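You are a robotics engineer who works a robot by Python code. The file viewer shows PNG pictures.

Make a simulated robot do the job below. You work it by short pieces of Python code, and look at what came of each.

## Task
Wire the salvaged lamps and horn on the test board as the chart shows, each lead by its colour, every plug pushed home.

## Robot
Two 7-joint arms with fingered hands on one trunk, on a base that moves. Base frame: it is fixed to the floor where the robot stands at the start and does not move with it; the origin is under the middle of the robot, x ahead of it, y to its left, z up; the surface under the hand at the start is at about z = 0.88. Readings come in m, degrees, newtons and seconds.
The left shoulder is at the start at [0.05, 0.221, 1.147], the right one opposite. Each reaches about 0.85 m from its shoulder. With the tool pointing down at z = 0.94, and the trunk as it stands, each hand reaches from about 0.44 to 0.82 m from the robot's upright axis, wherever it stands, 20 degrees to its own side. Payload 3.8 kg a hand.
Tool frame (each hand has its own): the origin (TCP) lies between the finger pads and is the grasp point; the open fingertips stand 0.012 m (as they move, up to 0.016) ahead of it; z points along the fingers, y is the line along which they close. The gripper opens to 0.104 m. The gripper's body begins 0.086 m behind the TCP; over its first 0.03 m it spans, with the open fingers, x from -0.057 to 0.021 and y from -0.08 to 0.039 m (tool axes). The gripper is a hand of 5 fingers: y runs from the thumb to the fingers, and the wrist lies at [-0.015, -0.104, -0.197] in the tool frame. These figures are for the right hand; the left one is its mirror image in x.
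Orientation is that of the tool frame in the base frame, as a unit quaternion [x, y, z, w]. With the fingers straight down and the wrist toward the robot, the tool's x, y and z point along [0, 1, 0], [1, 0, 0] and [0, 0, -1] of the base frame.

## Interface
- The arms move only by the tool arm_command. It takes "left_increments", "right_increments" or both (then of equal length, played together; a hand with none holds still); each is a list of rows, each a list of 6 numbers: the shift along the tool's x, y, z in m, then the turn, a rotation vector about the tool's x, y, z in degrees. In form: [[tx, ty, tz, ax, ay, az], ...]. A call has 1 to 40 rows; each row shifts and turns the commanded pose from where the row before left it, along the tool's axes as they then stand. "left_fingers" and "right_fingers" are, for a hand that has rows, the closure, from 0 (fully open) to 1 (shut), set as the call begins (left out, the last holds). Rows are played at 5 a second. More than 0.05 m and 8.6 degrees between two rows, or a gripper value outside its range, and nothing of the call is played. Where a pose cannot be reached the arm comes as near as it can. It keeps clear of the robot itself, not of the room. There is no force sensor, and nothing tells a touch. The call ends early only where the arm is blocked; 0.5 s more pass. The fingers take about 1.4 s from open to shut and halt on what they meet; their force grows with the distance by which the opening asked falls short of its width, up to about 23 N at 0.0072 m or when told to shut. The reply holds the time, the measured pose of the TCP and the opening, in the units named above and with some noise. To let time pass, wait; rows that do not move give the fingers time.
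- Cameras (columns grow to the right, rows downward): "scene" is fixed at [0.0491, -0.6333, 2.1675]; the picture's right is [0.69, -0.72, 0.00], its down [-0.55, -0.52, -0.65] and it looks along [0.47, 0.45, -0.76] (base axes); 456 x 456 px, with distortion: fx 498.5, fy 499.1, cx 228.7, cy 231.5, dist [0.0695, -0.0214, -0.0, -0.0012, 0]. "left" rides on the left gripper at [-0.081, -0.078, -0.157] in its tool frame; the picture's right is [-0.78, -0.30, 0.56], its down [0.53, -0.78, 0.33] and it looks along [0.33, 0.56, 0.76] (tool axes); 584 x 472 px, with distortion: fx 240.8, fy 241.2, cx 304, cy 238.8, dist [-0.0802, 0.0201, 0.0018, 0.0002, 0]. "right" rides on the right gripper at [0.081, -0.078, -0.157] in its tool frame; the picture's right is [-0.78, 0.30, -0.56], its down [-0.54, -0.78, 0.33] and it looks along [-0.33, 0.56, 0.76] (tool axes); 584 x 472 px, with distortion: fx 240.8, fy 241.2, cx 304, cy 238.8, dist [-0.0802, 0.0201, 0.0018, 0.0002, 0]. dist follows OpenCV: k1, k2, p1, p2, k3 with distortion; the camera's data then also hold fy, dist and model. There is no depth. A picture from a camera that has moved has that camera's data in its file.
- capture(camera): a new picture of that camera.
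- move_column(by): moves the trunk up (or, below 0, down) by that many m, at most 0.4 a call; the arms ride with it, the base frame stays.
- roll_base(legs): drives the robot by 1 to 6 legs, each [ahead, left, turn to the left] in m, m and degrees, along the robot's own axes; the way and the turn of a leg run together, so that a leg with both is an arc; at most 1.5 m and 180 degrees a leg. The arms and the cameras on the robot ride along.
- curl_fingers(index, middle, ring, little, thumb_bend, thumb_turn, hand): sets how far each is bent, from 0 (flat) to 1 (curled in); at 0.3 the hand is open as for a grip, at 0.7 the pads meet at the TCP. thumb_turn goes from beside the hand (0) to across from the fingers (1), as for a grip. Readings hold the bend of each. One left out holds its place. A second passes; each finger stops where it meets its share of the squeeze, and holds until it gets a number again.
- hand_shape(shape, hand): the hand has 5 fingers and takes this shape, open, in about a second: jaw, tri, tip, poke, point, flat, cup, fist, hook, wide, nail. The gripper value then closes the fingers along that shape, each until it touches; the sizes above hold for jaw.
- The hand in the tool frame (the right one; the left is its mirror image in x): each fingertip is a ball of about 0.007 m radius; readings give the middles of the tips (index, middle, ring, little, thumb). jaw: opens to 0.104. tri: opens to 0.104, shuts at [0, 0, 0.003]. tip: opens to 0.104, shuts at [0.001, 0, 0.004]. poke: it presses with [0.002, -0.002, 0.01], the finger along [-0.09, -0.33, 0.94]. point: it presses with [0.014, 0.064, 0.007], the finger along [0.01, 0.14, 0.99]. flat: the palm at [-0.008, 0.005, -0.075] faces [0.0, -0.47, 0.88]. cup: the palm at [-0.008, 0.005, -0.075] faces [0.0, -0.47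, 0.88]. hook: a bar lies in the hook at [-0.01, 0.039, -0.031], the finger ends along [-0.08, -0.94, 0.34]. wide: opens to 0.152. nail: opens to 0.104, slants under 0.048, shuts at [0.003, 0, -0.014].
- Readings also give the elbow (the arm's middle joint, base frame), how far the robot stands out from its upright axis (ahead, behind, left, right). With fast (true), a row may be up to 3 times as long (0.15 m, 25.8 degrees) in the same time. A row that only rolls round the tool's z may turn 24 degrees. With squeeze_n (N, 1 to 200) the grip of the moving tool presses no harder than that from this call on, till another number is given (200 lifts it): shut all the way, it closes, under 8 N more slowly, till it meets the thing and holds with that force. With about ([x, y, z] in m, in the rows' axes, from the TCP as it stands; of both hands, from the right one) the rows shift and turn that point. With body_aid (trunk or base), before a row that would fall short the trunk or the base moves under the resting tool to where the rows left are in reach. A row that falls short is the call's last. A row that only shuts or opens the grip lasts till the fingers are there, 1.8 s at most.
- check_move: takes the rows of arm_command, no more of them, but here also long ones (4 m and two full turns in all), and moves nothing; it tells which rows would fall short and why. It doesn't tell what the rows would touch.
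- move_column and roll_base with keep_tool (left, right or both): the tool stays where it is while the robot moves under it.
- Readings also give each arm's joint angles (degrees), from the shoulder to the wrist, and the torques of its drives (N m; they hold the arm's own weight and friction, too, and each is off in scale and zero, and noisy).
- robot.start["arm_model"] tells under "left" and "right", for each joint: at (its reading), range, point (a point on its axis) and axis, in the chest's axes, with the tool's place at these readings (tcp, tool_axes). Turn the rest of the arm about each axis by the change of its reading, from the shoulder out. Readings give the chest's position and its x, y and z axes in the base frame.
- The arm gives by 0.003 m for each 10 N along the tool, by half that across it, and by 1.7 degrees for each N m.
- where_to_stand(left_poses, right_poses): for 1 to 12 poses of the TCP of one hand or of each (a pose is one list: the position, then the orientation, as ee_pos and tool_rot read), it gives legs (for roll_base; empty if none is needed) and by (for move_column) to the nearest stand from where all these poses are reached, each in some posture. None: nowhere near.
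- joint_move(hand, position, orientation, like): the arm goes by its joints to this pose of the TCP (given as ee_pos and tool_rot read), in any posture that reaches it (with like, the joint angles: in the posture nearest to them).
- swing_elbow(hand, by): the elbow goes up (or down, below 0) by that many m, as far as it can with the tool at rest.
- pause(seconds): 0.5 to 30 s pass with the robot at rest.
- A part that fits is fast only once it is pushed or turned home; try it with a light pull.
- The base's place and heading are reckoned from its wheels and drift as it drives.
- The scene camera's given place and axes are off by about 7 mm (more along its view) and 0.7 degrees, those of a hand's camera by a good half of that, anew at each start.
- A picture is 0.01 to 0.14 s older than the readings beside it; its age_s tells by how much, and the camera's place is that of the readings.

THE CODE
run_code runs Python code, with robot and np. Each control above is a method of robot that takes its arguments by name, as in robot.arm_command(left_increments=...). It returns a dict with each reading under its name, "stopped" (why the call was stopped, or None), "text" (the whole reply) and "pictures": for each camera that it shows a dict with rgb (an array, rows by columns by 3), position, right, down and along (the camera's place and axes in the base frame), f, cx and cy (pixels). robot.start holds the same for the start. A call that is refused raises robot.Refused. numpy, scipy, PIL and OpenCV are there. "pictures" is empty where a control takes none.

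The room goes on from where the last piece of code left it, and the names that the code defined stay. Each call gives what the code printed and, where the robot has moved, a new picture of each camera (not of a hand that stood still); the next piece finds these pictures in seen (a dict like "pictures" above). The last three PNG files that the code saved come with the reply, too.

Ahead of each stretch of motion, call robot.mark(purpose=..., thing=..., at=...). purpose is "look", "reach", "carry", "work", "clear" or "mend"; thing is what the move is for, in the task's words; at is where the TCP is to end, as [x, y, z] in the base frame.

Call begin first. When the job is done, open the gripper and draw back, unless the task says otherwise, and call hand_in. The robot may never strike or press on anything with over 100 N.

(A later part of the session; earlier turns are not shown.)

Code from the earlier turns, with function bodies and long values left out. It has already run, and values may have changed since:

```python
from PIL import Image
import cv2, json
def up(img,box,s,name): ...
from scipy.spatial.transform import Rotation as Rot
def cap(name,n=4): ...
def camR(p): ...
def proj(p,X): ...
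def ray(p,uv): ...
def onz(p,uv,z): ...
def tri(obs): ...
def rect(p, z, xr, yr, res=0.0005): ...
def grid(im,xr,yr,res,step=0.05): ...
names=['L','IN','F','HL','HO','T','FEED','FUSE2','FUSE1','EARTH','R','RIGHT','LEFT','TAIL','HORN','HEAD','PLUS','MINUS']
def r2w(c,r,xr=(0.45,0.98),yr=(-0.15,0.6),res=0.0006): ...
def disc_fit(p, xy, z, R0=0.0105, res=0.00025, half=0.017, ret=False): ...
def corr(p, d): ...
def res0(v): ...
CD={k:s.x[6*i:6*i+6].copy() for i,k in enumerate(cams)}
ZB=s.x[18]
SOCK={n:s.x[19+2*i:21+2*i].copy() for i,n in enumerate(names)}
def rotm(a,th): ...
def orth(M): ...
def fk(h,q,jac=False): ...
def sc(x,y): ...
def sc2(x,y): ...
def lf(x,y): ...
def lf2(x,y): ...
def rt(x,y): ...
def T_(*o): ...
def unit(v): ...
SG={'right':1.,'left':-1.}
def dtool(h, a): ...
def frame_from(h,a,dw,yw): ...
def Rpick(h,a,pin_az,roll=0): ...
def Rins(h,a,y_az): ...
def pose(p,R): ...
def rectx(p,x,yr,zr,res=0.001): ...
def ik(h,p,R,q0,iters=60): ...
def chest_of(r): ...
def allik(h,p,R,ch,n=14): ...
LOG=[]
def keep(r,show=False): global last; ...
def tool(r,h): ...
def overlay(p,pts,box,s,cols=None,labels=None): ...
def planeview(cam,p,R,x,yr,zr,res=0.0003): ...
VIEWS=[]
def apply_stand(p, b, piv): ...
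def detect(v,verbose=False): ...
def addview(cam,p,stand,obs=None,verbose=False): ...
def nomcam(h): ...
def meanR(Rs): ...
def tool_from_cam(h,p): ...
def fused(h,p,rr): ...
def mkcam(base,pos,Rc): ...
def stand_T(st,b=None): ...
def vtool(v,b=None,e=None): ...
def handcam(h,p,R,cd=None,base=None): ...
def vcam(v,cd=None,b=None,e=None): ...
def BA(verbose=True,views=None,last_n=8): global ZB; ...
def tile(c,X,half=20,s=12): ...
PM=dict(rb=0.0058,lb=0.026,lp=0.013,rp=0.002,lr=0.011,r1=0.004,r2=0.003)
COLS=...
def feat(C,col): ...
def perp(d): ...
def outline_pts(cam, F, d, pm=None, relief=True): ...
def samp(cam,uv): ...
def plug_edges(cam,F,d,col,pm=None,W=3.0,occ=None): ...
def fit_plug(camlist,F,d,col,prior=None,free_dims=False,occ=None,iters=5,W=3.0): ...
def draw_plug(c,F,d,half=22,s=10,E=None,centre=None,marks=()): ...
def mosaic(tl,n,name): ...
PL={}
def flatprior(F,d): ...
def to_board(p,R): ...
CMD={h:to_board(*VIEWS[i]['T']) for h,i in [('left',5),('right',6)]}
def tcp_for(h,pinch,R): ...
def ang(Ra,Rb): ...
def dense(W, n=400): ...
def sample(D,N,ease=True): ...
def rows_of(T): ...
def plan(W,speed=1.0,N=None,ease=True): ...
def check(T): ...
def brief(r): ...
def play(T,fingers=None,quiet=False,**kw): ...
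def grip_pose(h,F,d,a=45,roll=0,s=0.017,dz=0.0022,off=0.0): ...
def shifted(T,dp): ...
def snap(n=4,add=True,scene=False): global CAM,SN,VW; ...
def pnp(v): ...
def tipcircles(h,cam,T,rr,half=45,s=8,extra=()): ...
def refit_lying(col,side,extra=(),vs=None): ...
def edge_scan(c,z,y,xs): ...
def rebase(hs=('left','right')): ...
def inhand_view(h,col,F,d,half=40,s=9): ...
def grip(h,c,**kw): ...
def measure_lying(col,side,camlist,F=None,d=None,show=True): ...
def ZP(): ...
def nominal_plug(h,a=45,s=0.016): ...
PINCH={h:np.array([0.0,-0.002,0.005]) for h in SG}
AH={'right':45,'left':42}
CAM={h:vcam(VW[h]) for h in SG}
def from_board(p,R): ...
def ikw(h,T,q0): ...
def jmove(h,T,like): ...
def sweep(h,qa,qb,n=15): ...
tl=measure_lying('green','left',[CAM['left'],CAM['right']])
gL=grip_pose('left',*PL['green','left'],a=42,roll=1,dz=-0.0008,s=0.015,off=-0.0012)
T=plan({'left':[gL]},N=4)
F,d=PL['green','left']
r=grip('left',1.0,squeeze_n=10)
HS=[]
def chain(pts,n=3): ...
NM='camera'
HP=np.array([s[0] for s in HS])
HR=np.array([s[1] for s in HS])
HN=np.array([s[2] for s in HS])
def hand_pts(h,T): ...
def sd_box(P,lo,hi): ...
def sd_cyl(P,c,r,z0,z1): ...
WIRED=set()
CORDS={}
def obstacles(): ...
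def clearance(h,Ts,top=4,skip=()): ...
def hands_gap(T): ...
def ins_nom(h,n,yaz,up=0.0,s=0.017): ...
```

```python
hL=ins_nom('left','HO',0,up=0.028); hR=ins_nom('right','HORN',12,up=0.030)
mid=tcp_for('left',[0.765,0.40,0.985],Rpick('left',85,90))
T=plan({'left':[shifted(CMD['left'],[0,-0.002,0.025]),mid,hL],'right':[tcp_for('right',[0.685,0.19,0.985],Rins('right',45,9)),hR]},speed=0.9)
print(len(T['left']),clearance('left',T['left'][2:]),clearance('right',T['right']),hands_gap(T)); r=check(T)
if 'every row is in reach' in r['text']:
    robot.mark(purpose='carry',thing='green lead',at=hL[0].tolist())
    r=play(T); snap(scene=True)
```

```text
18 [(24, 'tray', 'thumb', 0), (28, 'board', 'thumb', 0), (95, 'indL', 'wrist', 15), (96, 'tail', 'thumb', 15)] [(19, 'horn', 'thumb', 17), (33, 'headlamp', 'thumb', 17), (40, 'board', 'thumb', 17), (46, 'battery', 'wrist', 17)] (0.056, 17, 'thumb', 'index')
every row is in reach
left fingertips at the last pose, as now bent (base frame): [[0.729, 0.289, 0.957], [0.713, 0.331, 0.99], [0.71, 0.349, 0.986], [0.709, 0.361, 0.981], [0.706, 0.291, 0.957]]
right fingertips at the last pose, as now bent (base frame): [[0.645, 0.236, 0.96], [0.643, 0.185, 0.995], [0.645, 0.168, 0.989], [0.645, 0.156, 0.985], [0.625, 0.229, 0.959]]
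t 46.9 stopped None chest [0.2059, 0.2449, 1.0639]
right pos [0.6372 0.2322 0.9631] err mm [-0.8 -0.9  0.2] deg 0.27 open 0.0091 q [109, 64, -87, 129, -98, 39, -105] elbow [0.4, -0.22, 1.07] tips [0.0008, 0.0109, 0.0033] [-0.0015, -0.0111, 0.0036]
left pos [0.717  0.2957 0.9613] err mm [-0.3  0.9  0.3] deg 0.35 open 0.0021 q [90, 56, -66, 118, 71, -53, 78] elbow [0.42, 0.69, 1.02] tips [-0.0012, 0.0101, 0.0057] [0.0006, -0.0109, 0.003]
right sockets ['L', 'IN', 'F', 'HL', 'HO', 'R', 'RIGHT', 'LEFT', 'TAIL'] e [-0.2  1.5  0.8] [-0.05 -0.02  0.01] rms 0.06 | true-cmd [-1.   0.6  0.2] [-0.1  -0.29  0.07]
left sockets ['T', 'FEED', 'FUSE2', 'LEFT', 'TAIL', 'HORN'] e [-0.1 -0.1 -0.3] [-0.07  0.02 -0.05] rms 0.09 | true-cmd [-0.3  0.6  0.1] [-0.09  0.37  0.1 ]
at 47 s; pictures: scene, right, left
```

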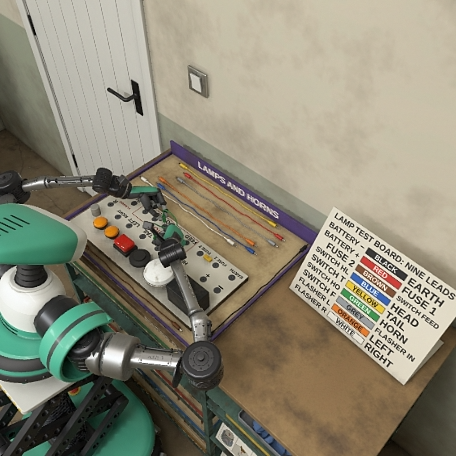

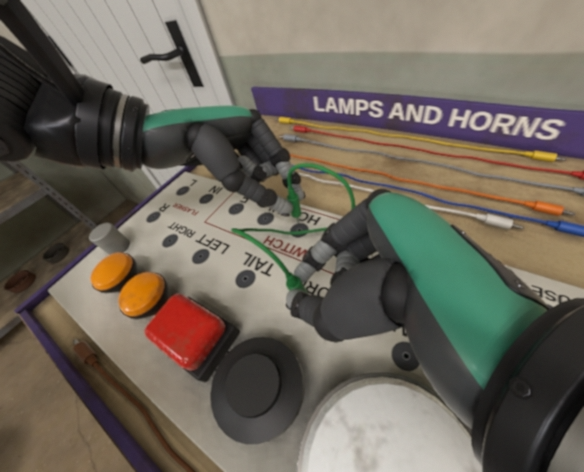

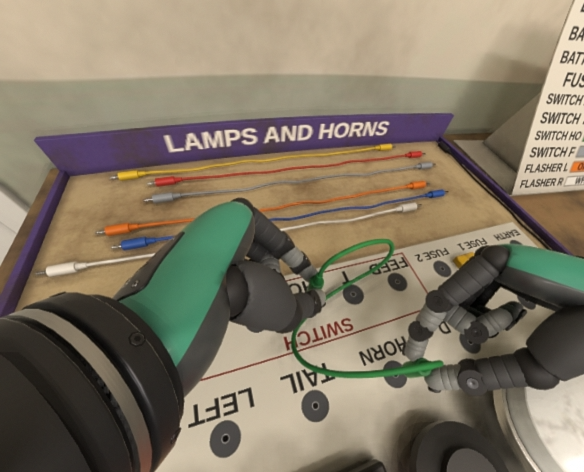

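```python
tl=[]
for h in ['left','right']:
    F,d=nominal_plug(h,AH[h])
    for c in ['left','right']: tl.append(draw_plug(CAM[c],F,d,45,7))
mosaic(tl,2,'a.png')
up(SN['scene']['rgb'],(120,170,210,260),10,'b.png')
```

```text
at 47 s; pictures: a.png, b.png
```

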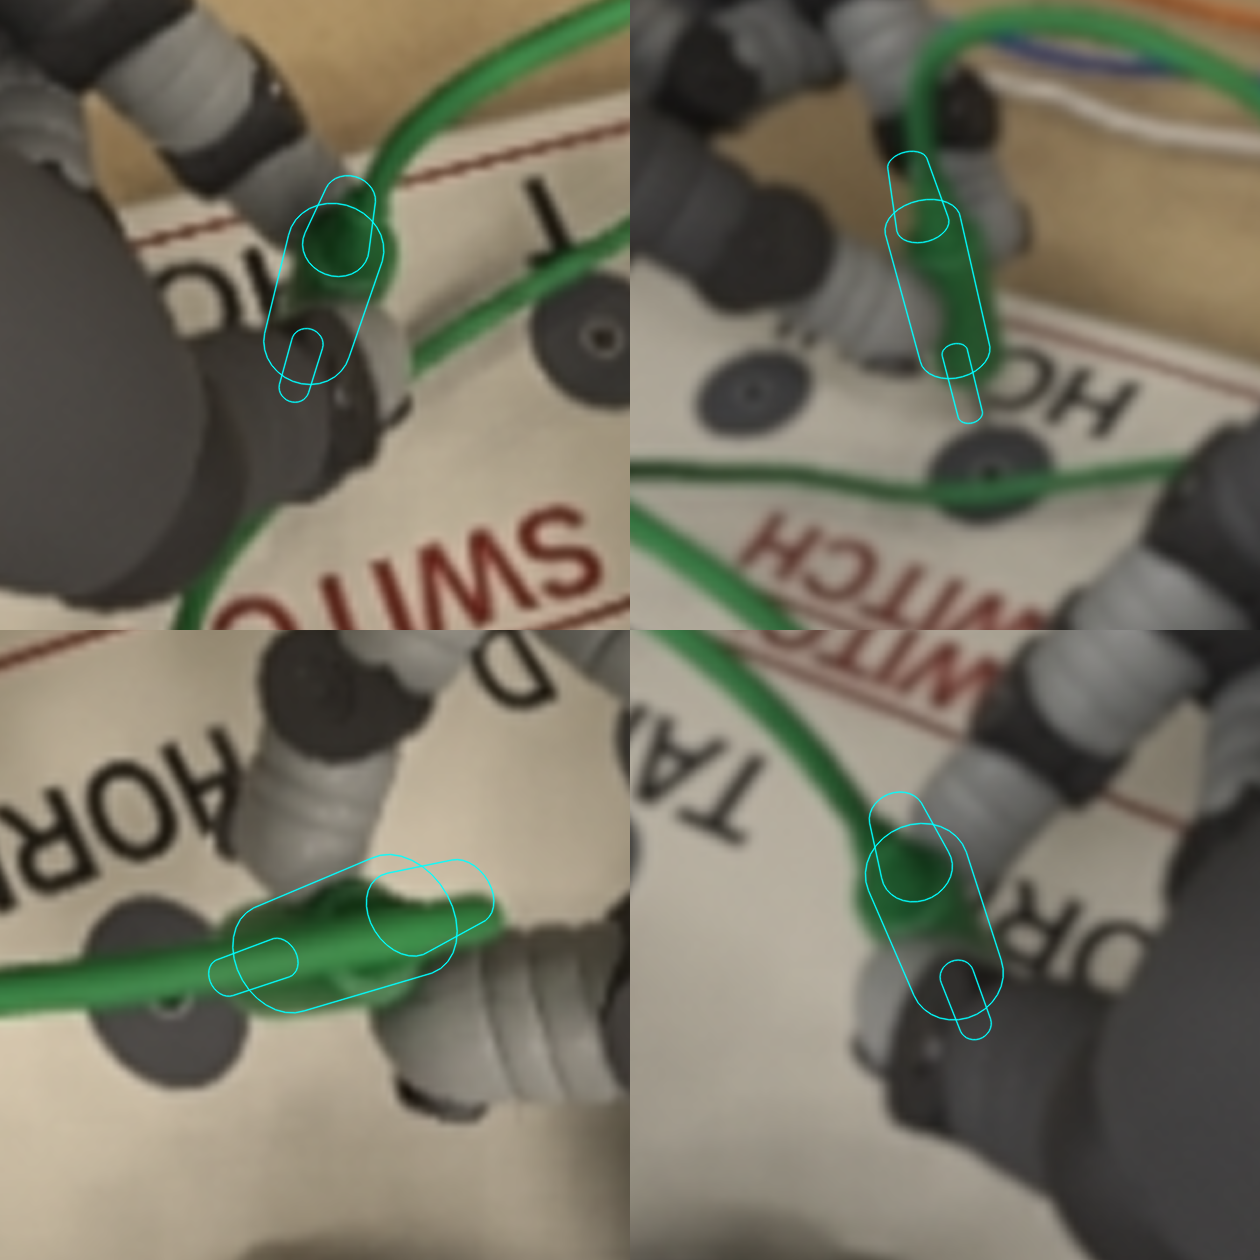

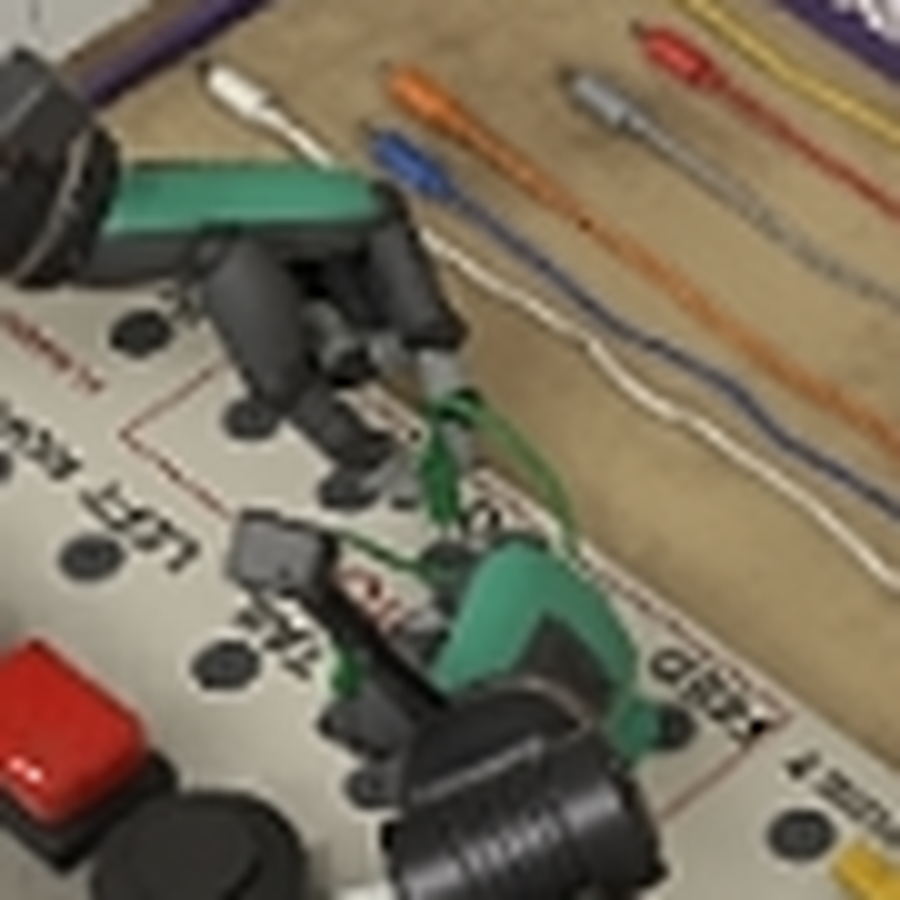

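```python
BA(last_n=2); CAM={h:vcam(VW[h]) for h in SG}; CAM['scene']=corr(SN['scene'],CD['scene'])
OTH={'left':'right','right':'left'}
def occluder(Ts,grow=0.0005):
    C=np.vstack([hand_pts(h,T) for h,T in Ts.items()]); Rr=np.tile(HR,len(Ts))+grow; keepm=np.tile(HN!='camera',len(Ts))&np.tile(HN!='wrist',len(Ts)); C=C[keepm]; Rr=Rr[keepm]
    def occ(cam,X):
        o=cam['position']; v=X-o; L=np.linalg.norm(v); v=v/L; t=(C-o)@v
        m=(t>0.03)&(t<L+0.001); dd=np.linalg.norm(C-o-t[:,None]*v,axis=1)
        return bool((m&(dd<Rr)).any())
    return occ
def hand_prior(h,T,a,ref=None,k=1.0):
    p,R=T
    def pr(F,d):
        Ft=R.T@(F-p); dt=R.T@d
        if ref is not None:
            return np.r_[(Ft-0.018*dt-(ref[0]-0.018*ref[1]))/0.0008,(dt-ref[1])/0.035]/k
        d0=dtool(h,a); n0=np.cross([0,1.,0],d0); G=Ft-0.018*dt-PINCH[h]
        return np.array([G@d0/0.003,G[1]/0.0012,G@n0/0.002,dt@n0/0.12,dt[1]/0.10])
    return pr
INH={}
def fit_held(h,col,init=None,cams_=None,use_ref=False,half=32,s=10,k=1.0):
    T=vtool(VW[h]); p,R=T
    if init is not None: F,d=init
    elif h in INH: F,d=p+R@INH[h][0],R@INH[h][1]
    else: F,d=nominal_plug(h,AH[h],0.019)
    cl=[CAM[c] for c in (cams_ or [h,OTH[h]])]
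    f=fit_plug(cl,F,d,col,prior=hand_prior(h,T,AH[h],INH[h] if use_ref else None,k),occ=occluder({g:vtool(VW[g]) for g in SG}),iters=7,W=2.5)
    F,d=f['F'],f['d']; Ft=R.T@(F-p); dt=R.T@d; INH[h]=(Ft,dt); d0=dtool(h,AH[h]); n0=np.cross([0,1.,0],d0); G=Ft-0.018*dt-PINCH[h]
    print(h,col,'tip',(F+d*PM['lp']).round(4),'tilt xy deg',np.degrees(d[:2]).round(1),'| in hand: s',round(18+G@d0*1e3,1),'y',round(G[1]*1e3,1),'n',round(G@n0*1e3,1),'piv',round(np.degrees(dt@n0),1),'yaw',round(np.degrees(dt[1]),1),'| n',f['n'],'sd',f['sd'].round(1),'rms',round(f['rms'],2))
    return [draw_plug(c,F,d,half,s,E) for c,E in zip(cl,f['Es'])]
tl=fit_held('left','green')+fit_held('right','green')
mosaic(tl,2,'a.png')
```

```text
cost 70.0 nobs 324 ZB 0.9121 0.0004
scene [ 3.5  0.1 -7.1] [0.26 0.13 0.16] sd [3.1 3.2 3. ]
left [-3.  -1.  -5.4] [0.08 0.17 0.46] sd [0.7 1.3 1. ]
right [-0.4  1.3  8.6] [-0.11  0.24 -0.19] sd [0.8 1.3 0.9]
[array([-0.0002,  0.0009,  0.0007]), array([0.0003, 0.0023, 0.0009])]
right 9 [-0.2  1.1  0.4] [-0.02  0.01  0.04] rms 0.06
left 6 [-0.   0.1 -0.2] [-0.04 -0.01 -0.02] rms 0.06
left green tip [0.7164 0.2907 0.9256] tilt xy deg [-0.3  1.4] | in hand: s 18.0 y 1.5 n -2.3 piv 1.5 yaw 0.1 | n [23, 31] sd [0.3 0.2 0.4 0.6 0.7] rms 0.24
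right green tip [0.6362 0.2354 0.9251] tilt xy deg [ 3.5 -4.1] | in hand: s 20.2 y 0.4 n 1.3 piv -4.6 yaw 2.3 | n [21, 36] sd [0.1 0.4 0.5 1.  0.4] rms 0.34
at 47 s; pictures: a.png
```

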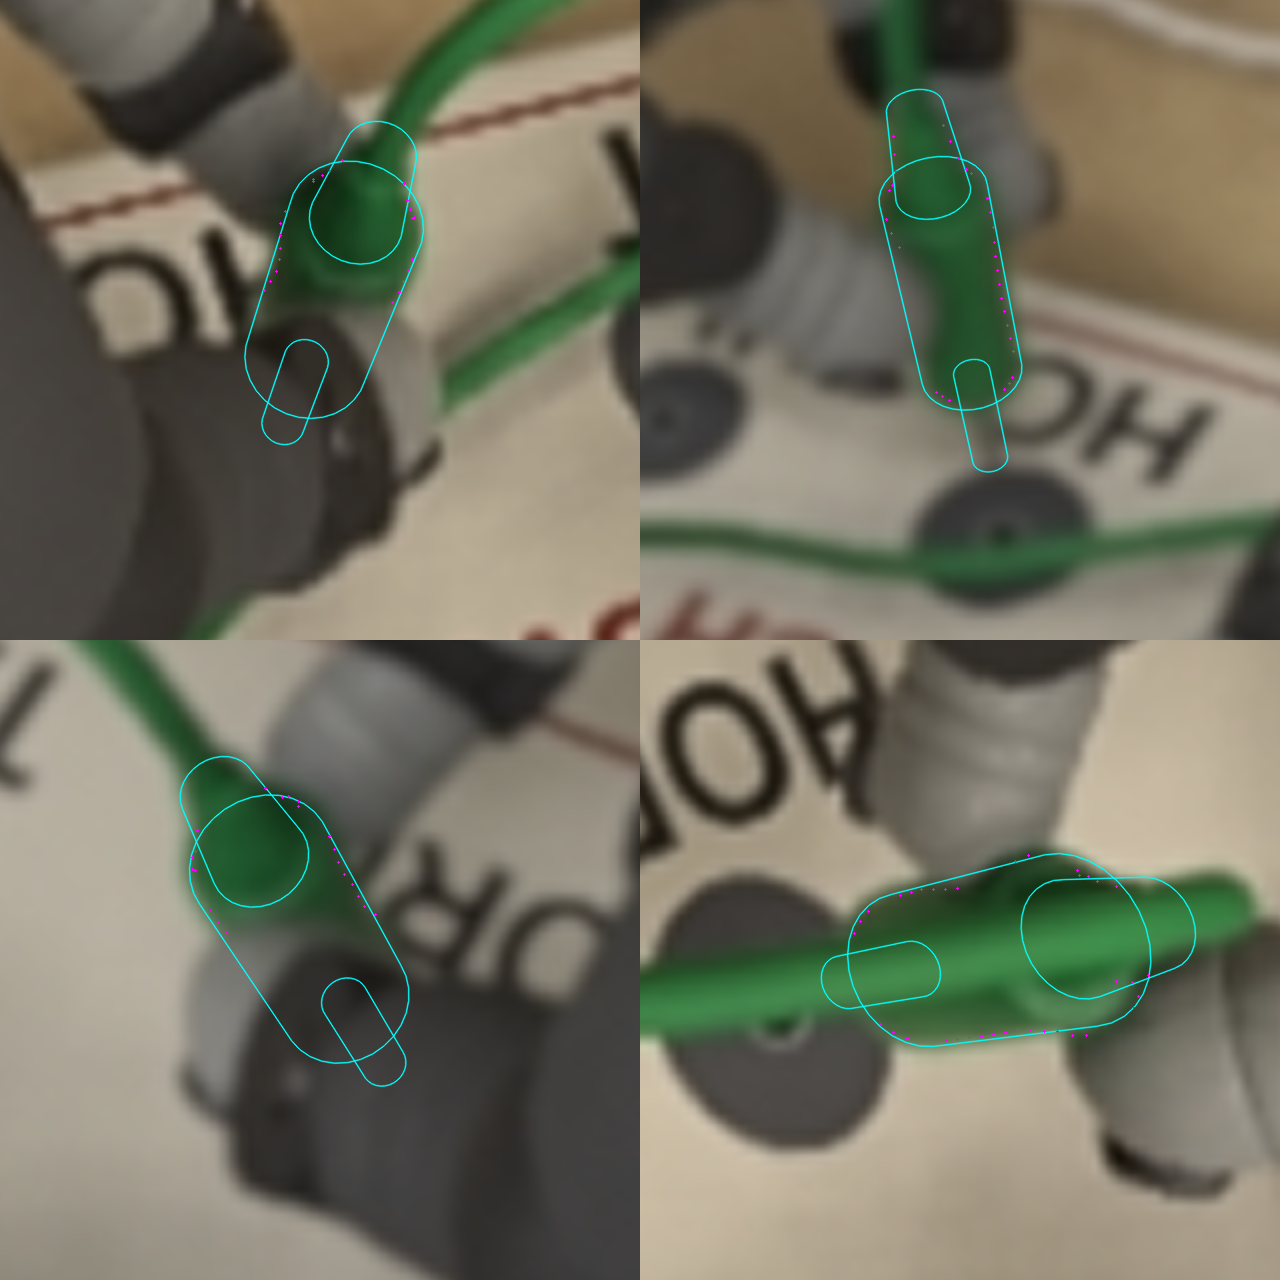

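```python
def draw_plug(c,F,d,half=22,s=10,E=None,centre=None,marks=(),gain=1.0):
    X0=F-d*0.008 if centre is None else centre
    im=tile(c,X0,half,s); uv0=proj(c,X0); u,v=perp(d)
    if gain!=1: im=np.clip(im*gain,0,255).astype(np.uint8)
    def P(X): return ((proj(c,X)-uv0+half)*s)
    th=np.linspace(0,2*np.pi,32); ci=np.outer(np.cos(th),u)+np.outer(np.sin(th),v)
    for s0,r0,s1,r1 in [(0,PM['rb'],-PM['lb'],PM['rb']),(0,PM['rp'],PM['lp'],PM['rp']),(-PM['lb'],PM['r1'],-PM['lb']-PM['lr'],PM['r2'])]:
        pts=P(np.vstack([F+s0*d+r0*ci,F+s1*d+r1*ci])); hull=cv2.convexHull((pts*16).astype(np.int32))
        cv2.polylines(im,[hull],True,(0,255,255),1,cv2.LINE_AA,4)
    for q in P(F-PM['lb']*d+PM['rb']*ci): cv2.circle(im,tuple(q.round().astype(int).tolist()),1,(0,255,255),-1)
    if E:
        for e in E: cv2.circle(im,tuple(((e[4]-uv0+half)*s).round().astype(int).tolist()),1,(255,0,255),-1)
    for X in marks: cv2.drawMarker(im,tuple(P(np.array(X)).round().astype(int).tolist()),(255,255,0),0,9,1)
    return im
tl=[]
for col,side in [('white','left'),('orange','left'),('blue','left'),('white','right')]:
    cl=[CAM['left'],CAM['right']]+([vcam(VIEWS[9])] if side=='left' else [vcam(VIEWS[12])])
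    F,d=PL[col,side]; f=fit_plug(cl,F,d,col,prior=lambda F,d:np.array([d[2]/0.02]),free_dims=True)
    print(col,f['F'],f['d'],round(f['pm']['rb'],4),round(f['pm']['lb'],4),f['bias'].round(2),round(f['rms'],2))
    tl.append(draw_plug(cl[0 if side=='left' else 1],f['F'],f['d'],32,9,f['Es'][0 if side=='left' else 1]))
mosaic(tl,2,'a.png')
def topview(camlist,z,xr=(0.59,0.80),yr=(0.15,0.42),res=0.0004,name='b.png'):
    ims=[]
    for c in camlist:
        im=grid(rect(c,z,xr,yr,res),xr,yr,res,0.02)
        for n in names: cv2.circle(im,(int(round((yr[1]-SOCK[n][1])/res)),int(round((xr[1]-SOCK[n][0])/res))),int(0.0055/res),(255,255,0),1)
        ims.append(im)
    Image.fromarray(np.hstack(ims)).save(name)
topview([CAM['left'],CAM['right']],ZB+0.002)
print({n:SOCK[n].round(4).tolist() for n in names})
```

```text
white [0.8306 0.5489 0.8945] [0.0042 1.     0.0037] 0.0056 0.0249 [-0.21  0.   -0.04] 0.12
orange [0.8691 0.4937 0.9015] [ 0.0069  1.     -0.0059] 0.0057 0.0245 [0.47 0.   0.47] 0.14
blue [0.8465 0.4749 0.897 ] [ 0.0025  1.     -0.0046] 0.0057 0.0246 [0.1  0.   0.03] 0.08
white [0.8293 0.0772 0.8969] [ 0.0429 -0.9986 -0.032 ] 0.0058 0.024 [-0.34 -0.02  0.29] 0.35
{'L': [0.7155, 0.5065], 'IN': [0.7157, 0.4516], 'F': [0.7158, 0.3916], 'HL': [0.7159, 0.3415], 'HO': [0.716, 0.2916], 'T': [0.7161, 0.2415], 'FEED': [0.7163, 0.1865], 'FUSE2': [0.7164, 0.1213], 'FUSE1': [0.7167, 0.0514], 'EARTH': [0.7167, -0.0186], 'R': [0.6556, 0.5063], 'RIGHT': [0.6357, 0.4414], 'LEFT': [0.6358, 0.3814], 'TAIL': [0.6359, 0.3113], 'HORN': [0.6362, 0.2363], 'HEAD': [0.634, 0.1467], 'PLUS': [0.6515, 0.0412], 'MINUS': [0.6517, -0.0188]}
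at 47 s; pictures: a.png, b.png
```

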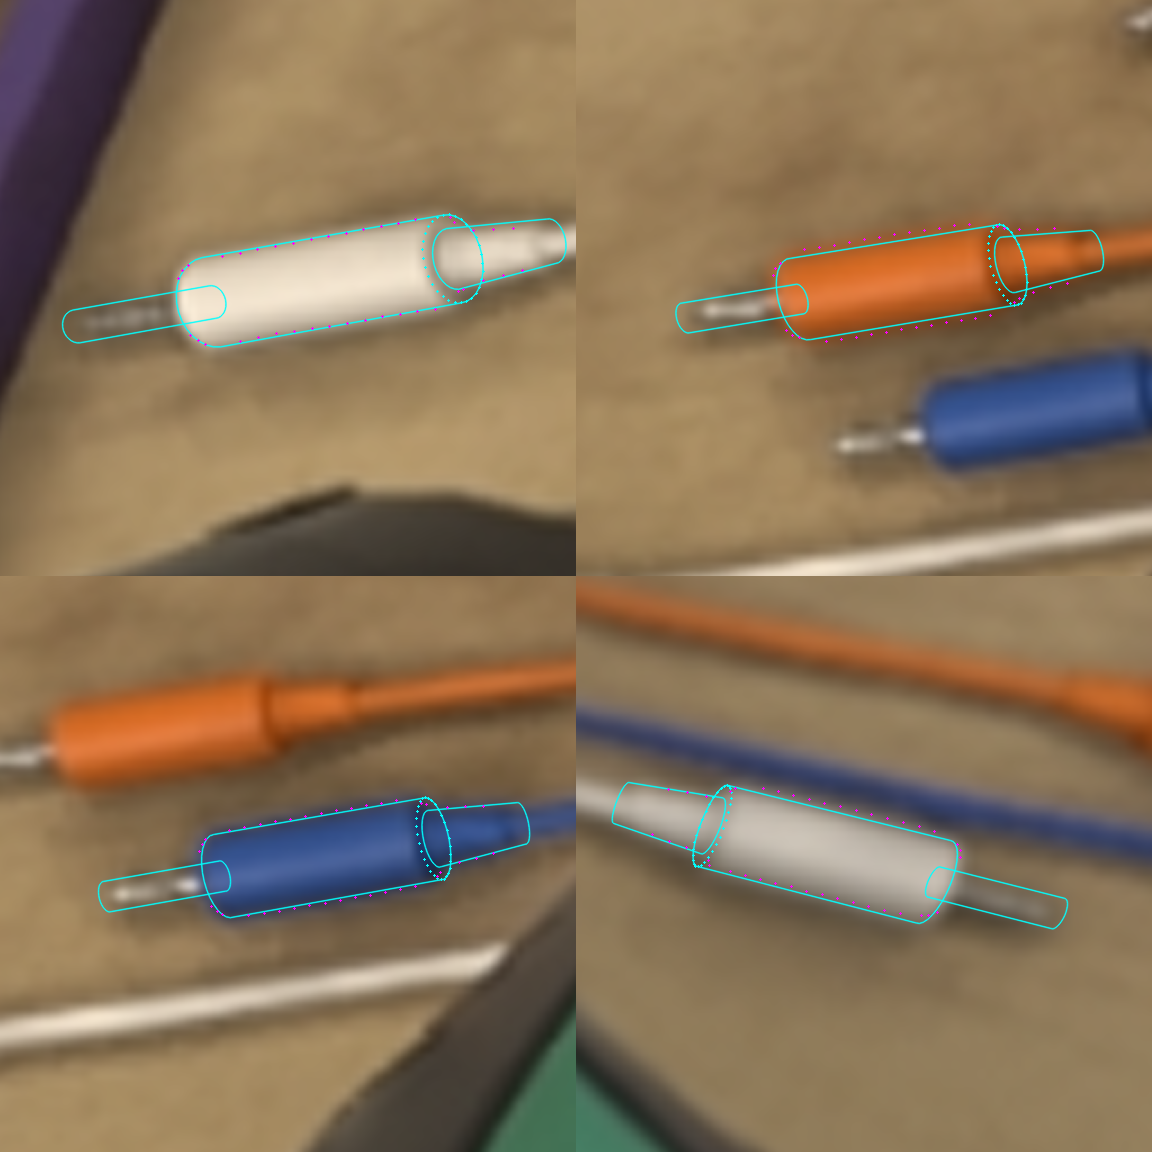

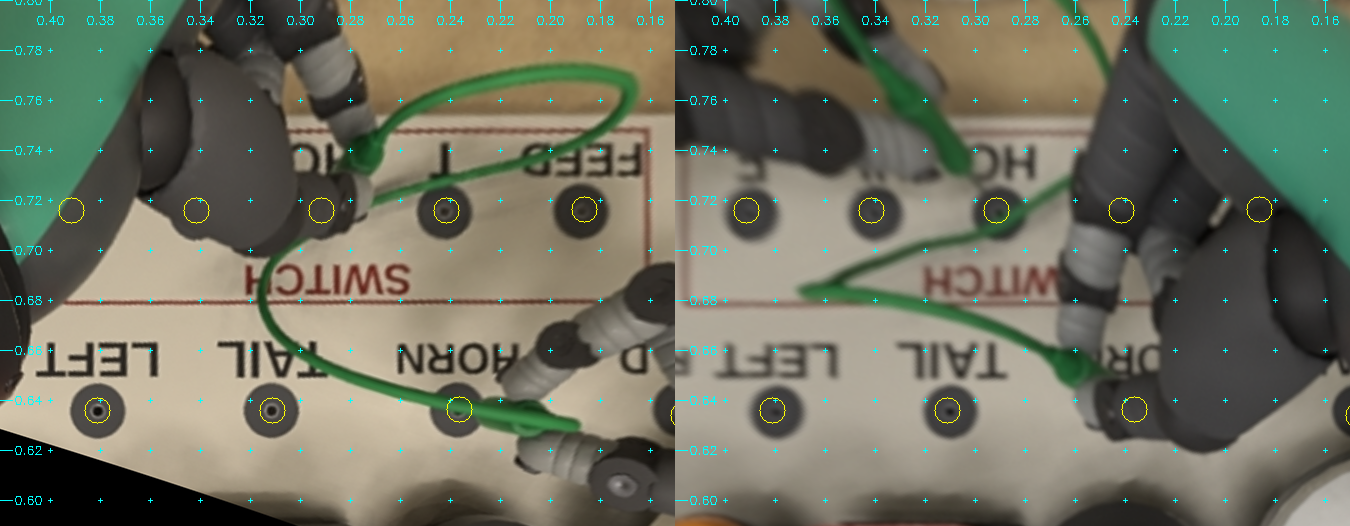

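```python
PM.update(lb=0.0245,lr=0.0092,lp=0.013,rb=0.0056,r1=0.0036,r2=0.0028)
SOCK['HEAD']=SOCK['HORN']+(SOCK['HORN']-SOCK['RIGHT'])/np.linalg.norm(SOCK['HORN']-SOCK['RIGHT'])*0.090
tl=fit_held('left','green')+fit_held('right','green')
mosaic(tl,2,'a.png')
def colmask(c,col,thr=0.07):
    Fe=feat(c['f32'] if 'f32' in c else c['rgb'].astype(np.float32),col)[...,:3]; ref=feat(np.array(COLS[col],float),col)[:3]
    return np.linalg.norm(Fe-ref,axis=2)
# stereo trace of the cord near HO: best height for each place along it
ml,mr=[cv2.GaussianBlur(colmask(CAM[h],'green').astype(np.float32),(0,0),0.8) for h in ['left','right']]
for y in [0.32,0.31,0.275,0.27,0.265,0.26]:
    X,Z=np.meshgrid(np.arange(0.68,0.74,0.0004),np.arange(ZB,ZB+0.025,0.0004)); G=np.stack([X,np.full_like(X,y),Z],-1)
    a=proj(CAM['left'],G).astype(np.float32); b=proj(CAM['right'],G).astype(np.float32)
    S=cv2.remap(ml,a[...,0],a[...,1],1)+cv2.remap(mr,b[...,0],b[...,1],1); k=np.unravel_index(S.argmin(),S.shape); print(y,G[k][0].round(4),((G[k][2]-ZB)*1e3).round(1),S.min().round(2))
```

```text
left green tip [0.7158 0.2906 0.9273] tilt xy deg [-1.3  1.2] | in hand: s 17.3 y 1.5 n -2.3 piv 1.3 yaw -1.0 | n [23, 31] sd [0.3 0.3 0.3 0.7 0.9] rms 0.28
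right green tip [0.6362 0.2364 0.9273] tilt xy deg [ 3.6 -3. ] | in hand: s 18.9 y 0.4 n 1.6 piv -3.6 yaw 2.7 | n [21, 34] sd [0.1 0.4 0.5 1.2 0.5] rms 0.36
0.32 0.6804 24.8 0.28
0.31 0.7396 2.0 0.2
0.275 0.7304 12.4 0.2
0.27 0.7184 6.8 0.17
0.265 0.72 7.6 0.16
0.26 0.7208 10.0 0.15
at 47 s; pictures: a.png
```

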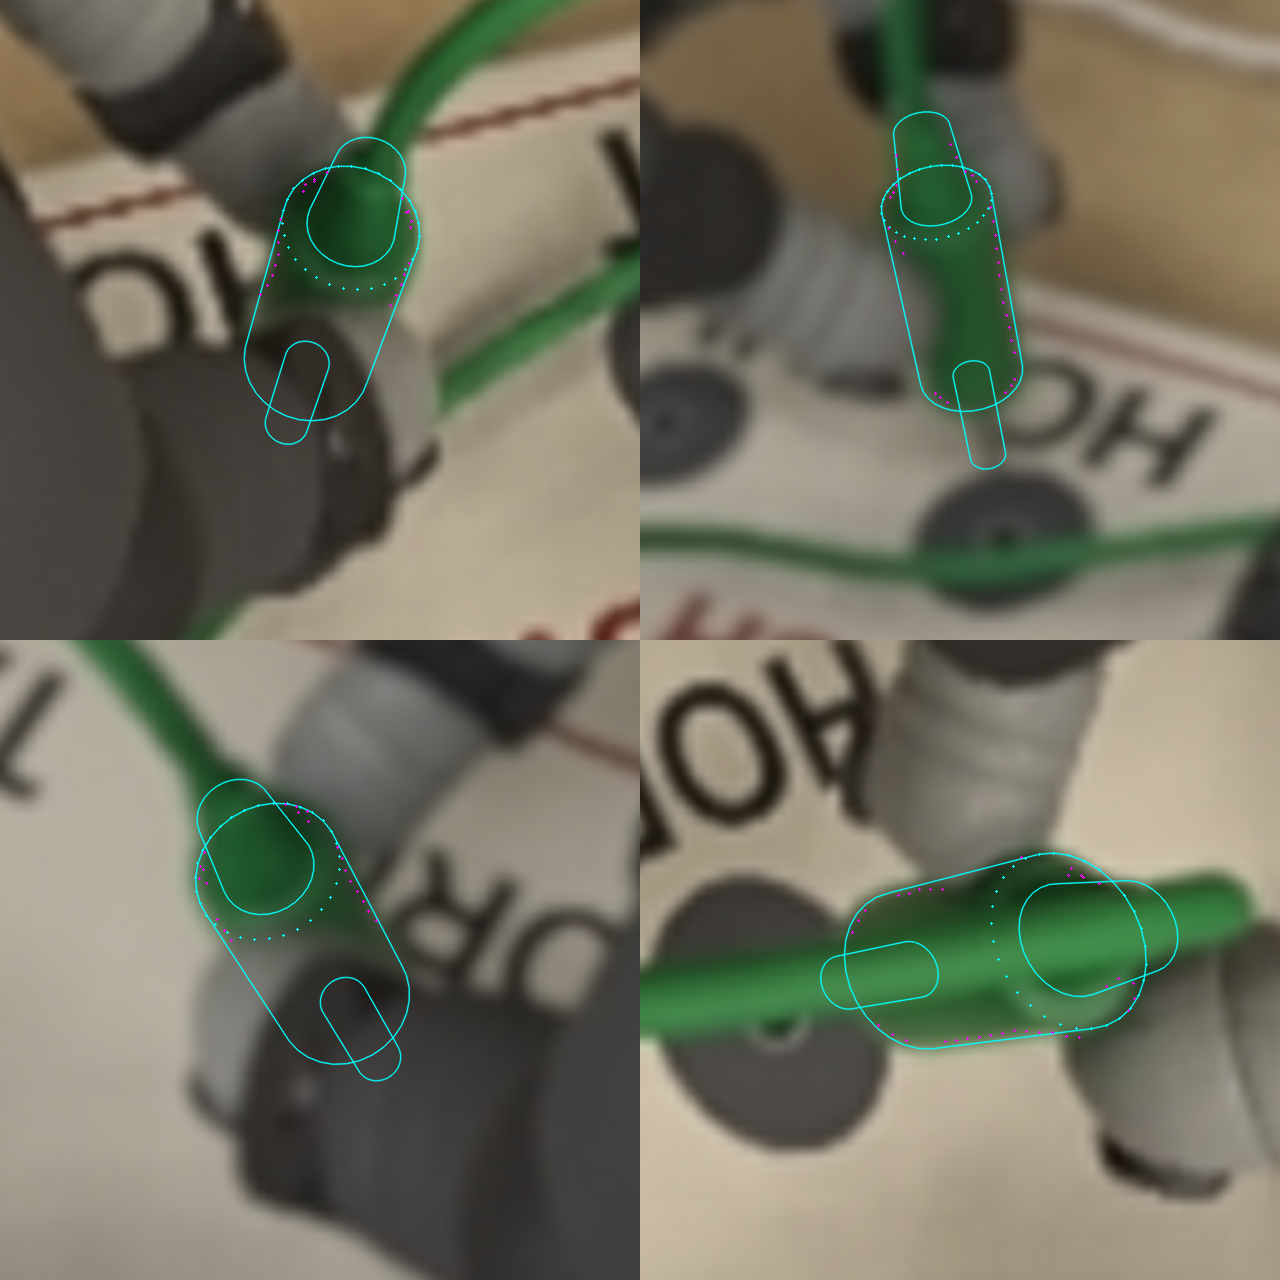

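```python
DOWN=np.array([0,0,-1.])
def tip_pose(h,tip,R=None,straight=1.0):
    R=CMD[h][1] if R is None else R; Ft,dt=INH[h]; d=R@dt
    ax=np.cross(d,DOWN); R2=Rot.from_rotvec(ax*straight*np.arcsin(min(1,np.linalg.norm(ax)))/(np.linalg.norm(ax)+1e-12)).as_matrix()@R
    return (np.array(tip,float)-R2@(Ft+dt*PM['lp']),R2)
def sock(n,up=0.0,dx=0.0,dy=0.0): return np.array([SOCK[n][0]+dx,SOCK[n][1]+dy,ZB+up])
def report(h,n):
    p,R=vtool(VW[h]); Ft,dt=INH[h]; tip=p+R@(Ft+dt*PM['lp']); print('   ',h,n,'tip - hole mm',((tip-sock(n))*1e3).round(1),'tilt',np.degrees((R@dt)[:2]).round(1)); return tip-sock(n)
rebase()
robot.mark(purpose='carry',thing='green lead',at=tip_pose('left',sock('HO',0.002))[0].tolist())
T=plan({'left':[tip_pose('left',sock('HO',0.002,0.001))],'right':[tip_pose('right',sock('HORN',0.004),straight=0.8)]},N=3)
r=play(T); snap()
tl=fit_held('left','green',use_ref=True)+fit_held('right','green',use_ref=True)
report('left','HO');report('right','HORN')
mosaic(tl,2,'a.png')
topview([CAM['left'],CAM['right']],ZB+0.002)
```

```text
t 48.0 stopped None chest [0.2056, 0.2448, 1.064]
right pos [0.6397 0.2307 0.9514] err mm [ 1.  -1.   0.2] deg 0.18 open 0.0094 q [106, 64, -88, 127, -95, 37, -108] elbow [0.4, -0.23, 1.06] tips [0.0008, 0.0109, 0.0033] [-0.0015, -0.0111, 0.0036]
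left pos [0.7173 0.2973 0.9478] err mm [-0.2 -0.1 -0.1] deg 0.29 open 0.002 q [88, 58, -67, 119, 68, -49, 78] elbow [0.42, 0.7, 1.01] tips [-0.0012, 0.0101, 0.0057] [0.0006, -0.0109, 0.003]
right sockets ['L', 'IN', 'F', 'R', 'RIGHT', 'LEFT', 'TAIL'] e [-0.4 -0.3 -0. ] [-0.02  0.   -0.08] rms 0.07 | true-cmd [ 0.1 -1.5 -0.5] [-0.14 -0.01  0.01]
left sockets ['T', 'FEED', 'FUSE2', 'LEFT', 'TAIL'] e [-0.1  0.7  0.2] [0.04 0.07 0.04] rms 0.06 | true-cmd [ 0.4 -0.1 -0.3] [-0.08 -0.2  -0.07]
left green tip [0.7174 0.2912 0.9135] tilt xy deg [-0.1 -0.4] | in hand: s 17.6 y 1.6 n -2.4 piv 0.9 yaw -1.3 | n [23, 33] sd [0.2 0.2 0.3 0.7 0.7] rms 0.26
right green tip [0.638  0.2359 0.9155] tilt xy deg [2.7 0.5] | in hand: s 19.0 y 1.1 n 2.0 piv -2.8 yaw 4.9 | n [24, 34] sd [0.1 0.4 0.4 1.1 0.4] rms 0.36
    left HO tip - hole mm [ 1.4 -0.5  1.4] tilt [-0.1 -0.4]
    right HORN tip - hole mm [ 1.8 -0.3  3.4] tilt [2.7 0.5]
at 48 s; pictures: scene, right, left, a.png, b.png
```

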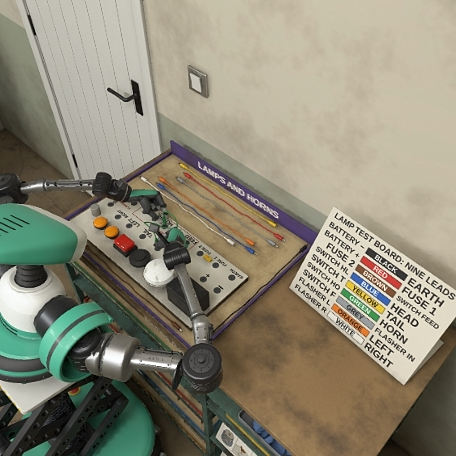

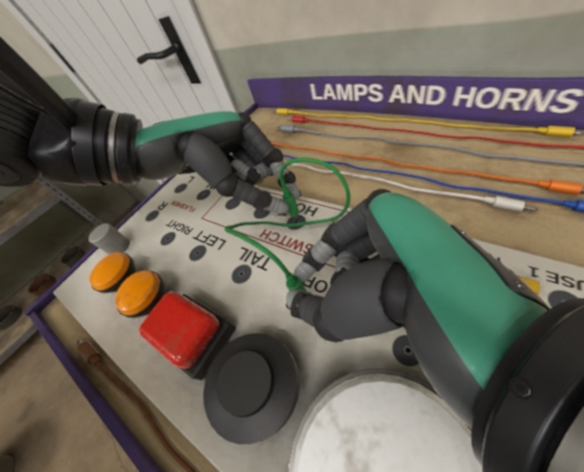

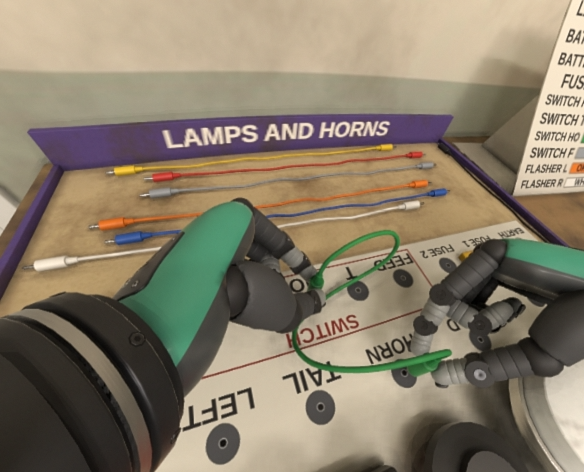

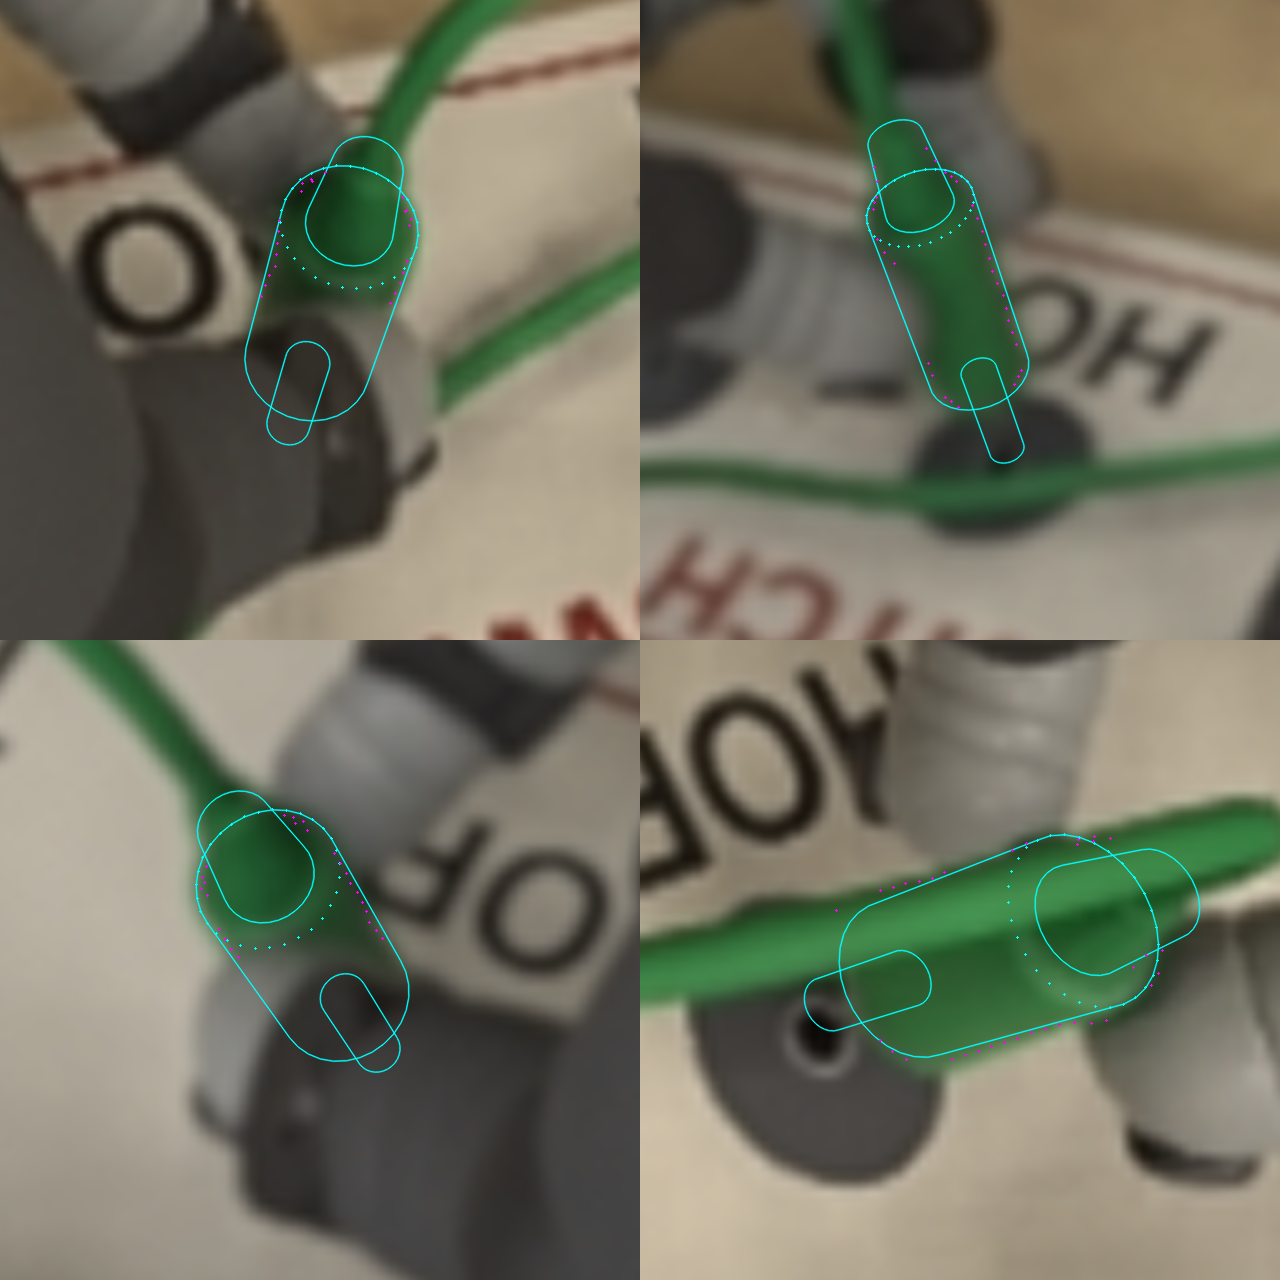

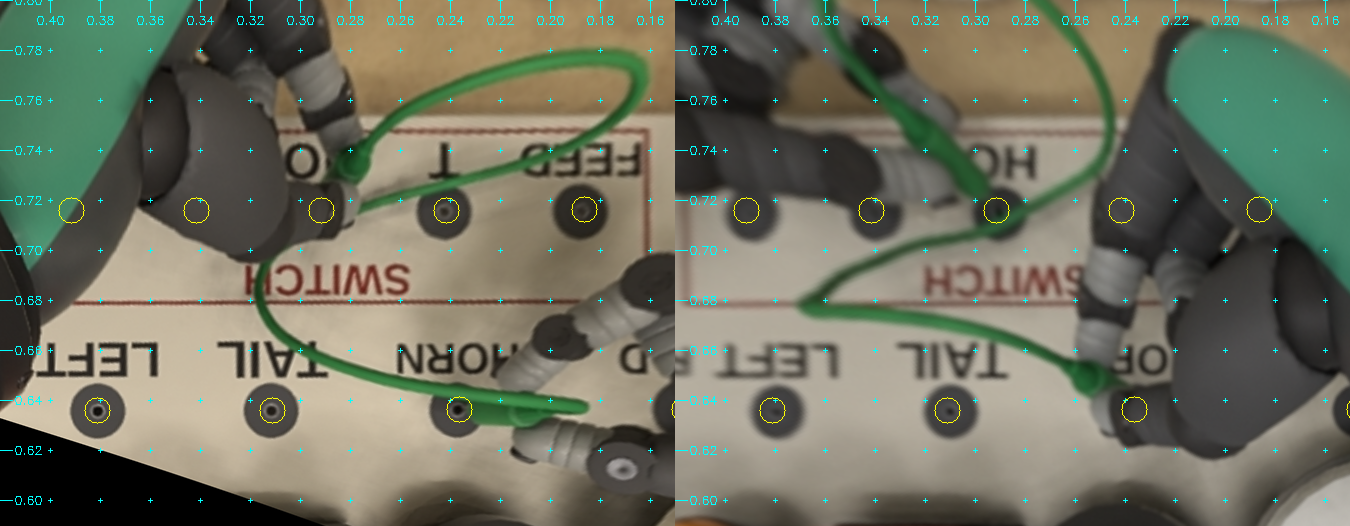

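```python
rebase(['left'])
robot.mark(purpose='work',thing='green cord beside SWITCH HO',at=tip_pose('left',sock('HO',0.0015))[0].tolist())
A=tip_pose('left',sock('HO',0.0016,-0.008,-0.0034)); B=tip_pose('left',sock('HO',0.002))
T={'left':sample(dense([CMD['left'],A]),3)+[A]+sample(dense([A,B]),2)[1:]}
r=play(T); snap()
tl=fit_held('left','green',use_ref=True); report('left','HO')
mosaic(tl,2,'a.png')
```

```text
t 49.8 stopped None chest [0.2059, 0.2448, 1.0639]
right pos [0.6398 0.231  0.951 ] err mm [ 1.1 -0.7 -0.2] deg 0.52 open 0.0088 q [106, 64, -88, 127, -94, 37, -108] elbow [0.4, -0.22, 1.06] tips [0.0008, 0.0109, 0.0033] [-0.001, -0.0109, 0.002]
left pos [0.7162 0.2977 0.9466] err mm [-0.1  0.2 -1.7] deg 0.29 open 0.002 q [87, 58, -67, 119, 67, -50, 79] elbow [0.42, 0.7, 1.01] tips [-0.0012, 0.0101, 0.0057] [0.0, -0.0107, 0.0041]
right sockets ['L', 'IN', 'R', 'RIGHT', 'LEFT', 'TAIL'] e [-0.5 -0.5 -0.2] [-0.11 -0.06  0.08] rms 0.08 | true-cmd [ 0.2 -1.3 -0.6] [0.17 0.36 0.05]
left sockets ['T', 'FEED', 'FUSE2', 'LEFT', 'TAIL'] e [-0.4 -0.4  0.1] [0.   0.05 0.01] rms 0.08 | true-cmd [-0.2 -0.1 -0.9] [-0.02 -0.24  0.04]
left green tip [0.7153 0.2908 0.9128] tilt xy deg [-1.4 -0.4] | in hand: s 17.9 y 1.8 n -2.9 piv 0.6 yaw -2.9 | n [22, 34] sd [0.3 0.2 0.3 0.7 0.8] rms 0.31
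    left HO tip - hole mm [-0.7 -0.8  0.7] tilt [-1.4 -0.4]
at 50 s; pictures: scene, a.png
```

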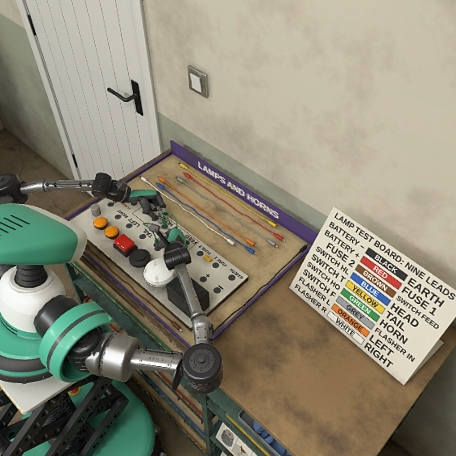

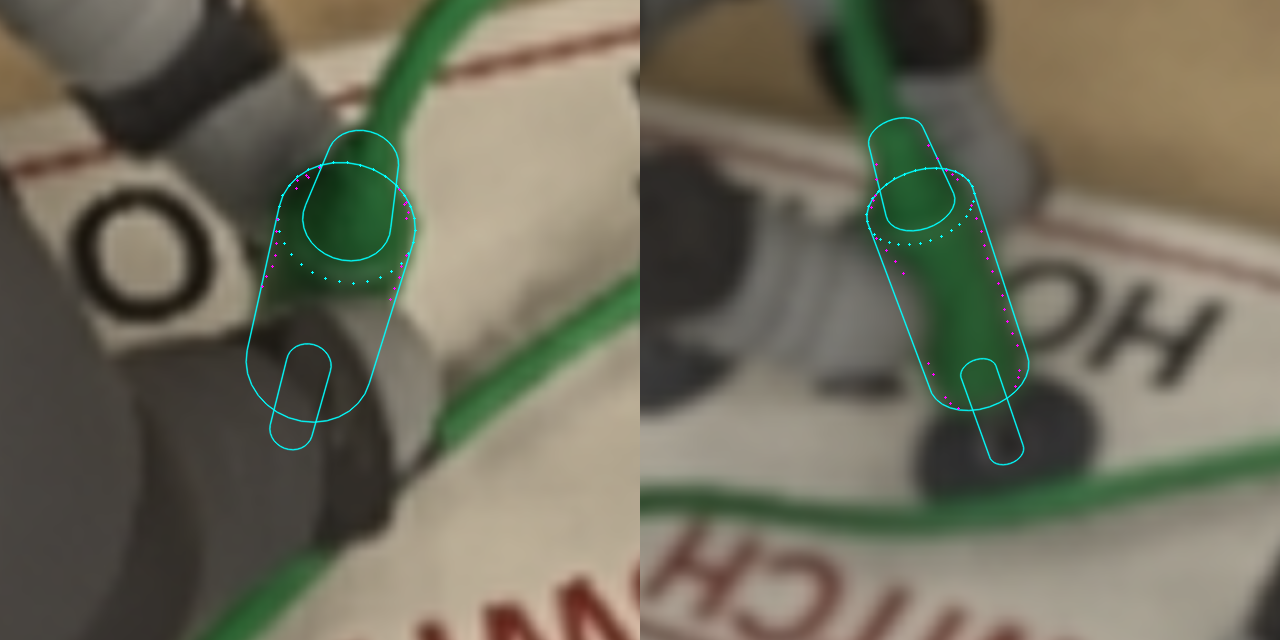

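```python
rebase(['left'])
robot.mark(purpose='work',thing='green plug into SWITCH HO',at=tip_pose('left',sock('HO',-0.013),straight=0)[0].tolist())
def steps(h,Ts): return {h:[CMD[h]]+list(Ts)}
T=steps('left',[tip_pose('left',sock('HO',z),straight=0) for z in (0.001,0.0,-0.002,-0.004,-0.006)])
r=play(T); snap(add=False); print(r['left_joint torques'],LOG[-2]['left_joint torques'])
tl=fit_held('left','green',use_ref=True,k=2); report('left','HO')
mosaic(tl,2,'a.png')
```

```text
t 51.3 stopped None chest [0.2045, 0.2462, 1.0646]
right pos [0.6398 0.2311 0.9517] err mm [ 1.1 -0.6  0.5] deg 0.52 open 0.0075 q [106, 64, -88, 127, -94, 37, -108] elbow [0.4, -0.22, 1.06] tips [0.0008, 0.0109, 0.0033] [-0.0015, -0.0111, 0.0025]
left pos [0.7171 0.298  0.9416] err mm [ 0.2 -0.1  1. ] deg 0.26 open 0.0009 q [88, 58, -68, 119, 67, -48, 79] elbow [0.42, 0.7, 1.01] tips [-0.0012, 0.0101, 0.0057] [0.0, -0.0107, 0.0041]
right sockets ['L', 'IN', 'R', 'RIGHT', 'LEFT', 'TAIL'] e [-0.3 -0.2  0.5] [-0.11 -0.07  0.03] rms 0.1 | true-cmd [ 0.1 -1.4  0.3] [0.15 0.34 0.03]
left sockets ['T', 'FEED', 'FUSE2', 'LEFT', 'TAIL'] e [-0.6  0.6  0.1] [ 0.02  0.07 -0.06] rms 0.08 | true-cmd [-0.5 -0.   1.8] [-0.14 -0.14 -0.03]
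[9.97, 1.57, 6.46, 0.79, -0.12, 0.15, -0.1] [11.42, 1.11, 8.36, 1.02, -0.31, 0.8, 0.05]
left green tip [0.715  0.2906 0.9078] tilt xy deg [-3.5 -1.2] | in hand: s 18.1 y 2.4 n -3.4 piv -0.1 yaw -5.2 | n [22, 37] sd [0.3 0.3 0.4 0.8 0.9] rms 0.34
    left HO tip - hole mm [-1.  -1.  -4.3] tilt [-3.5 -1.2]
at 51 s; pictures: scene, left, a.png
```

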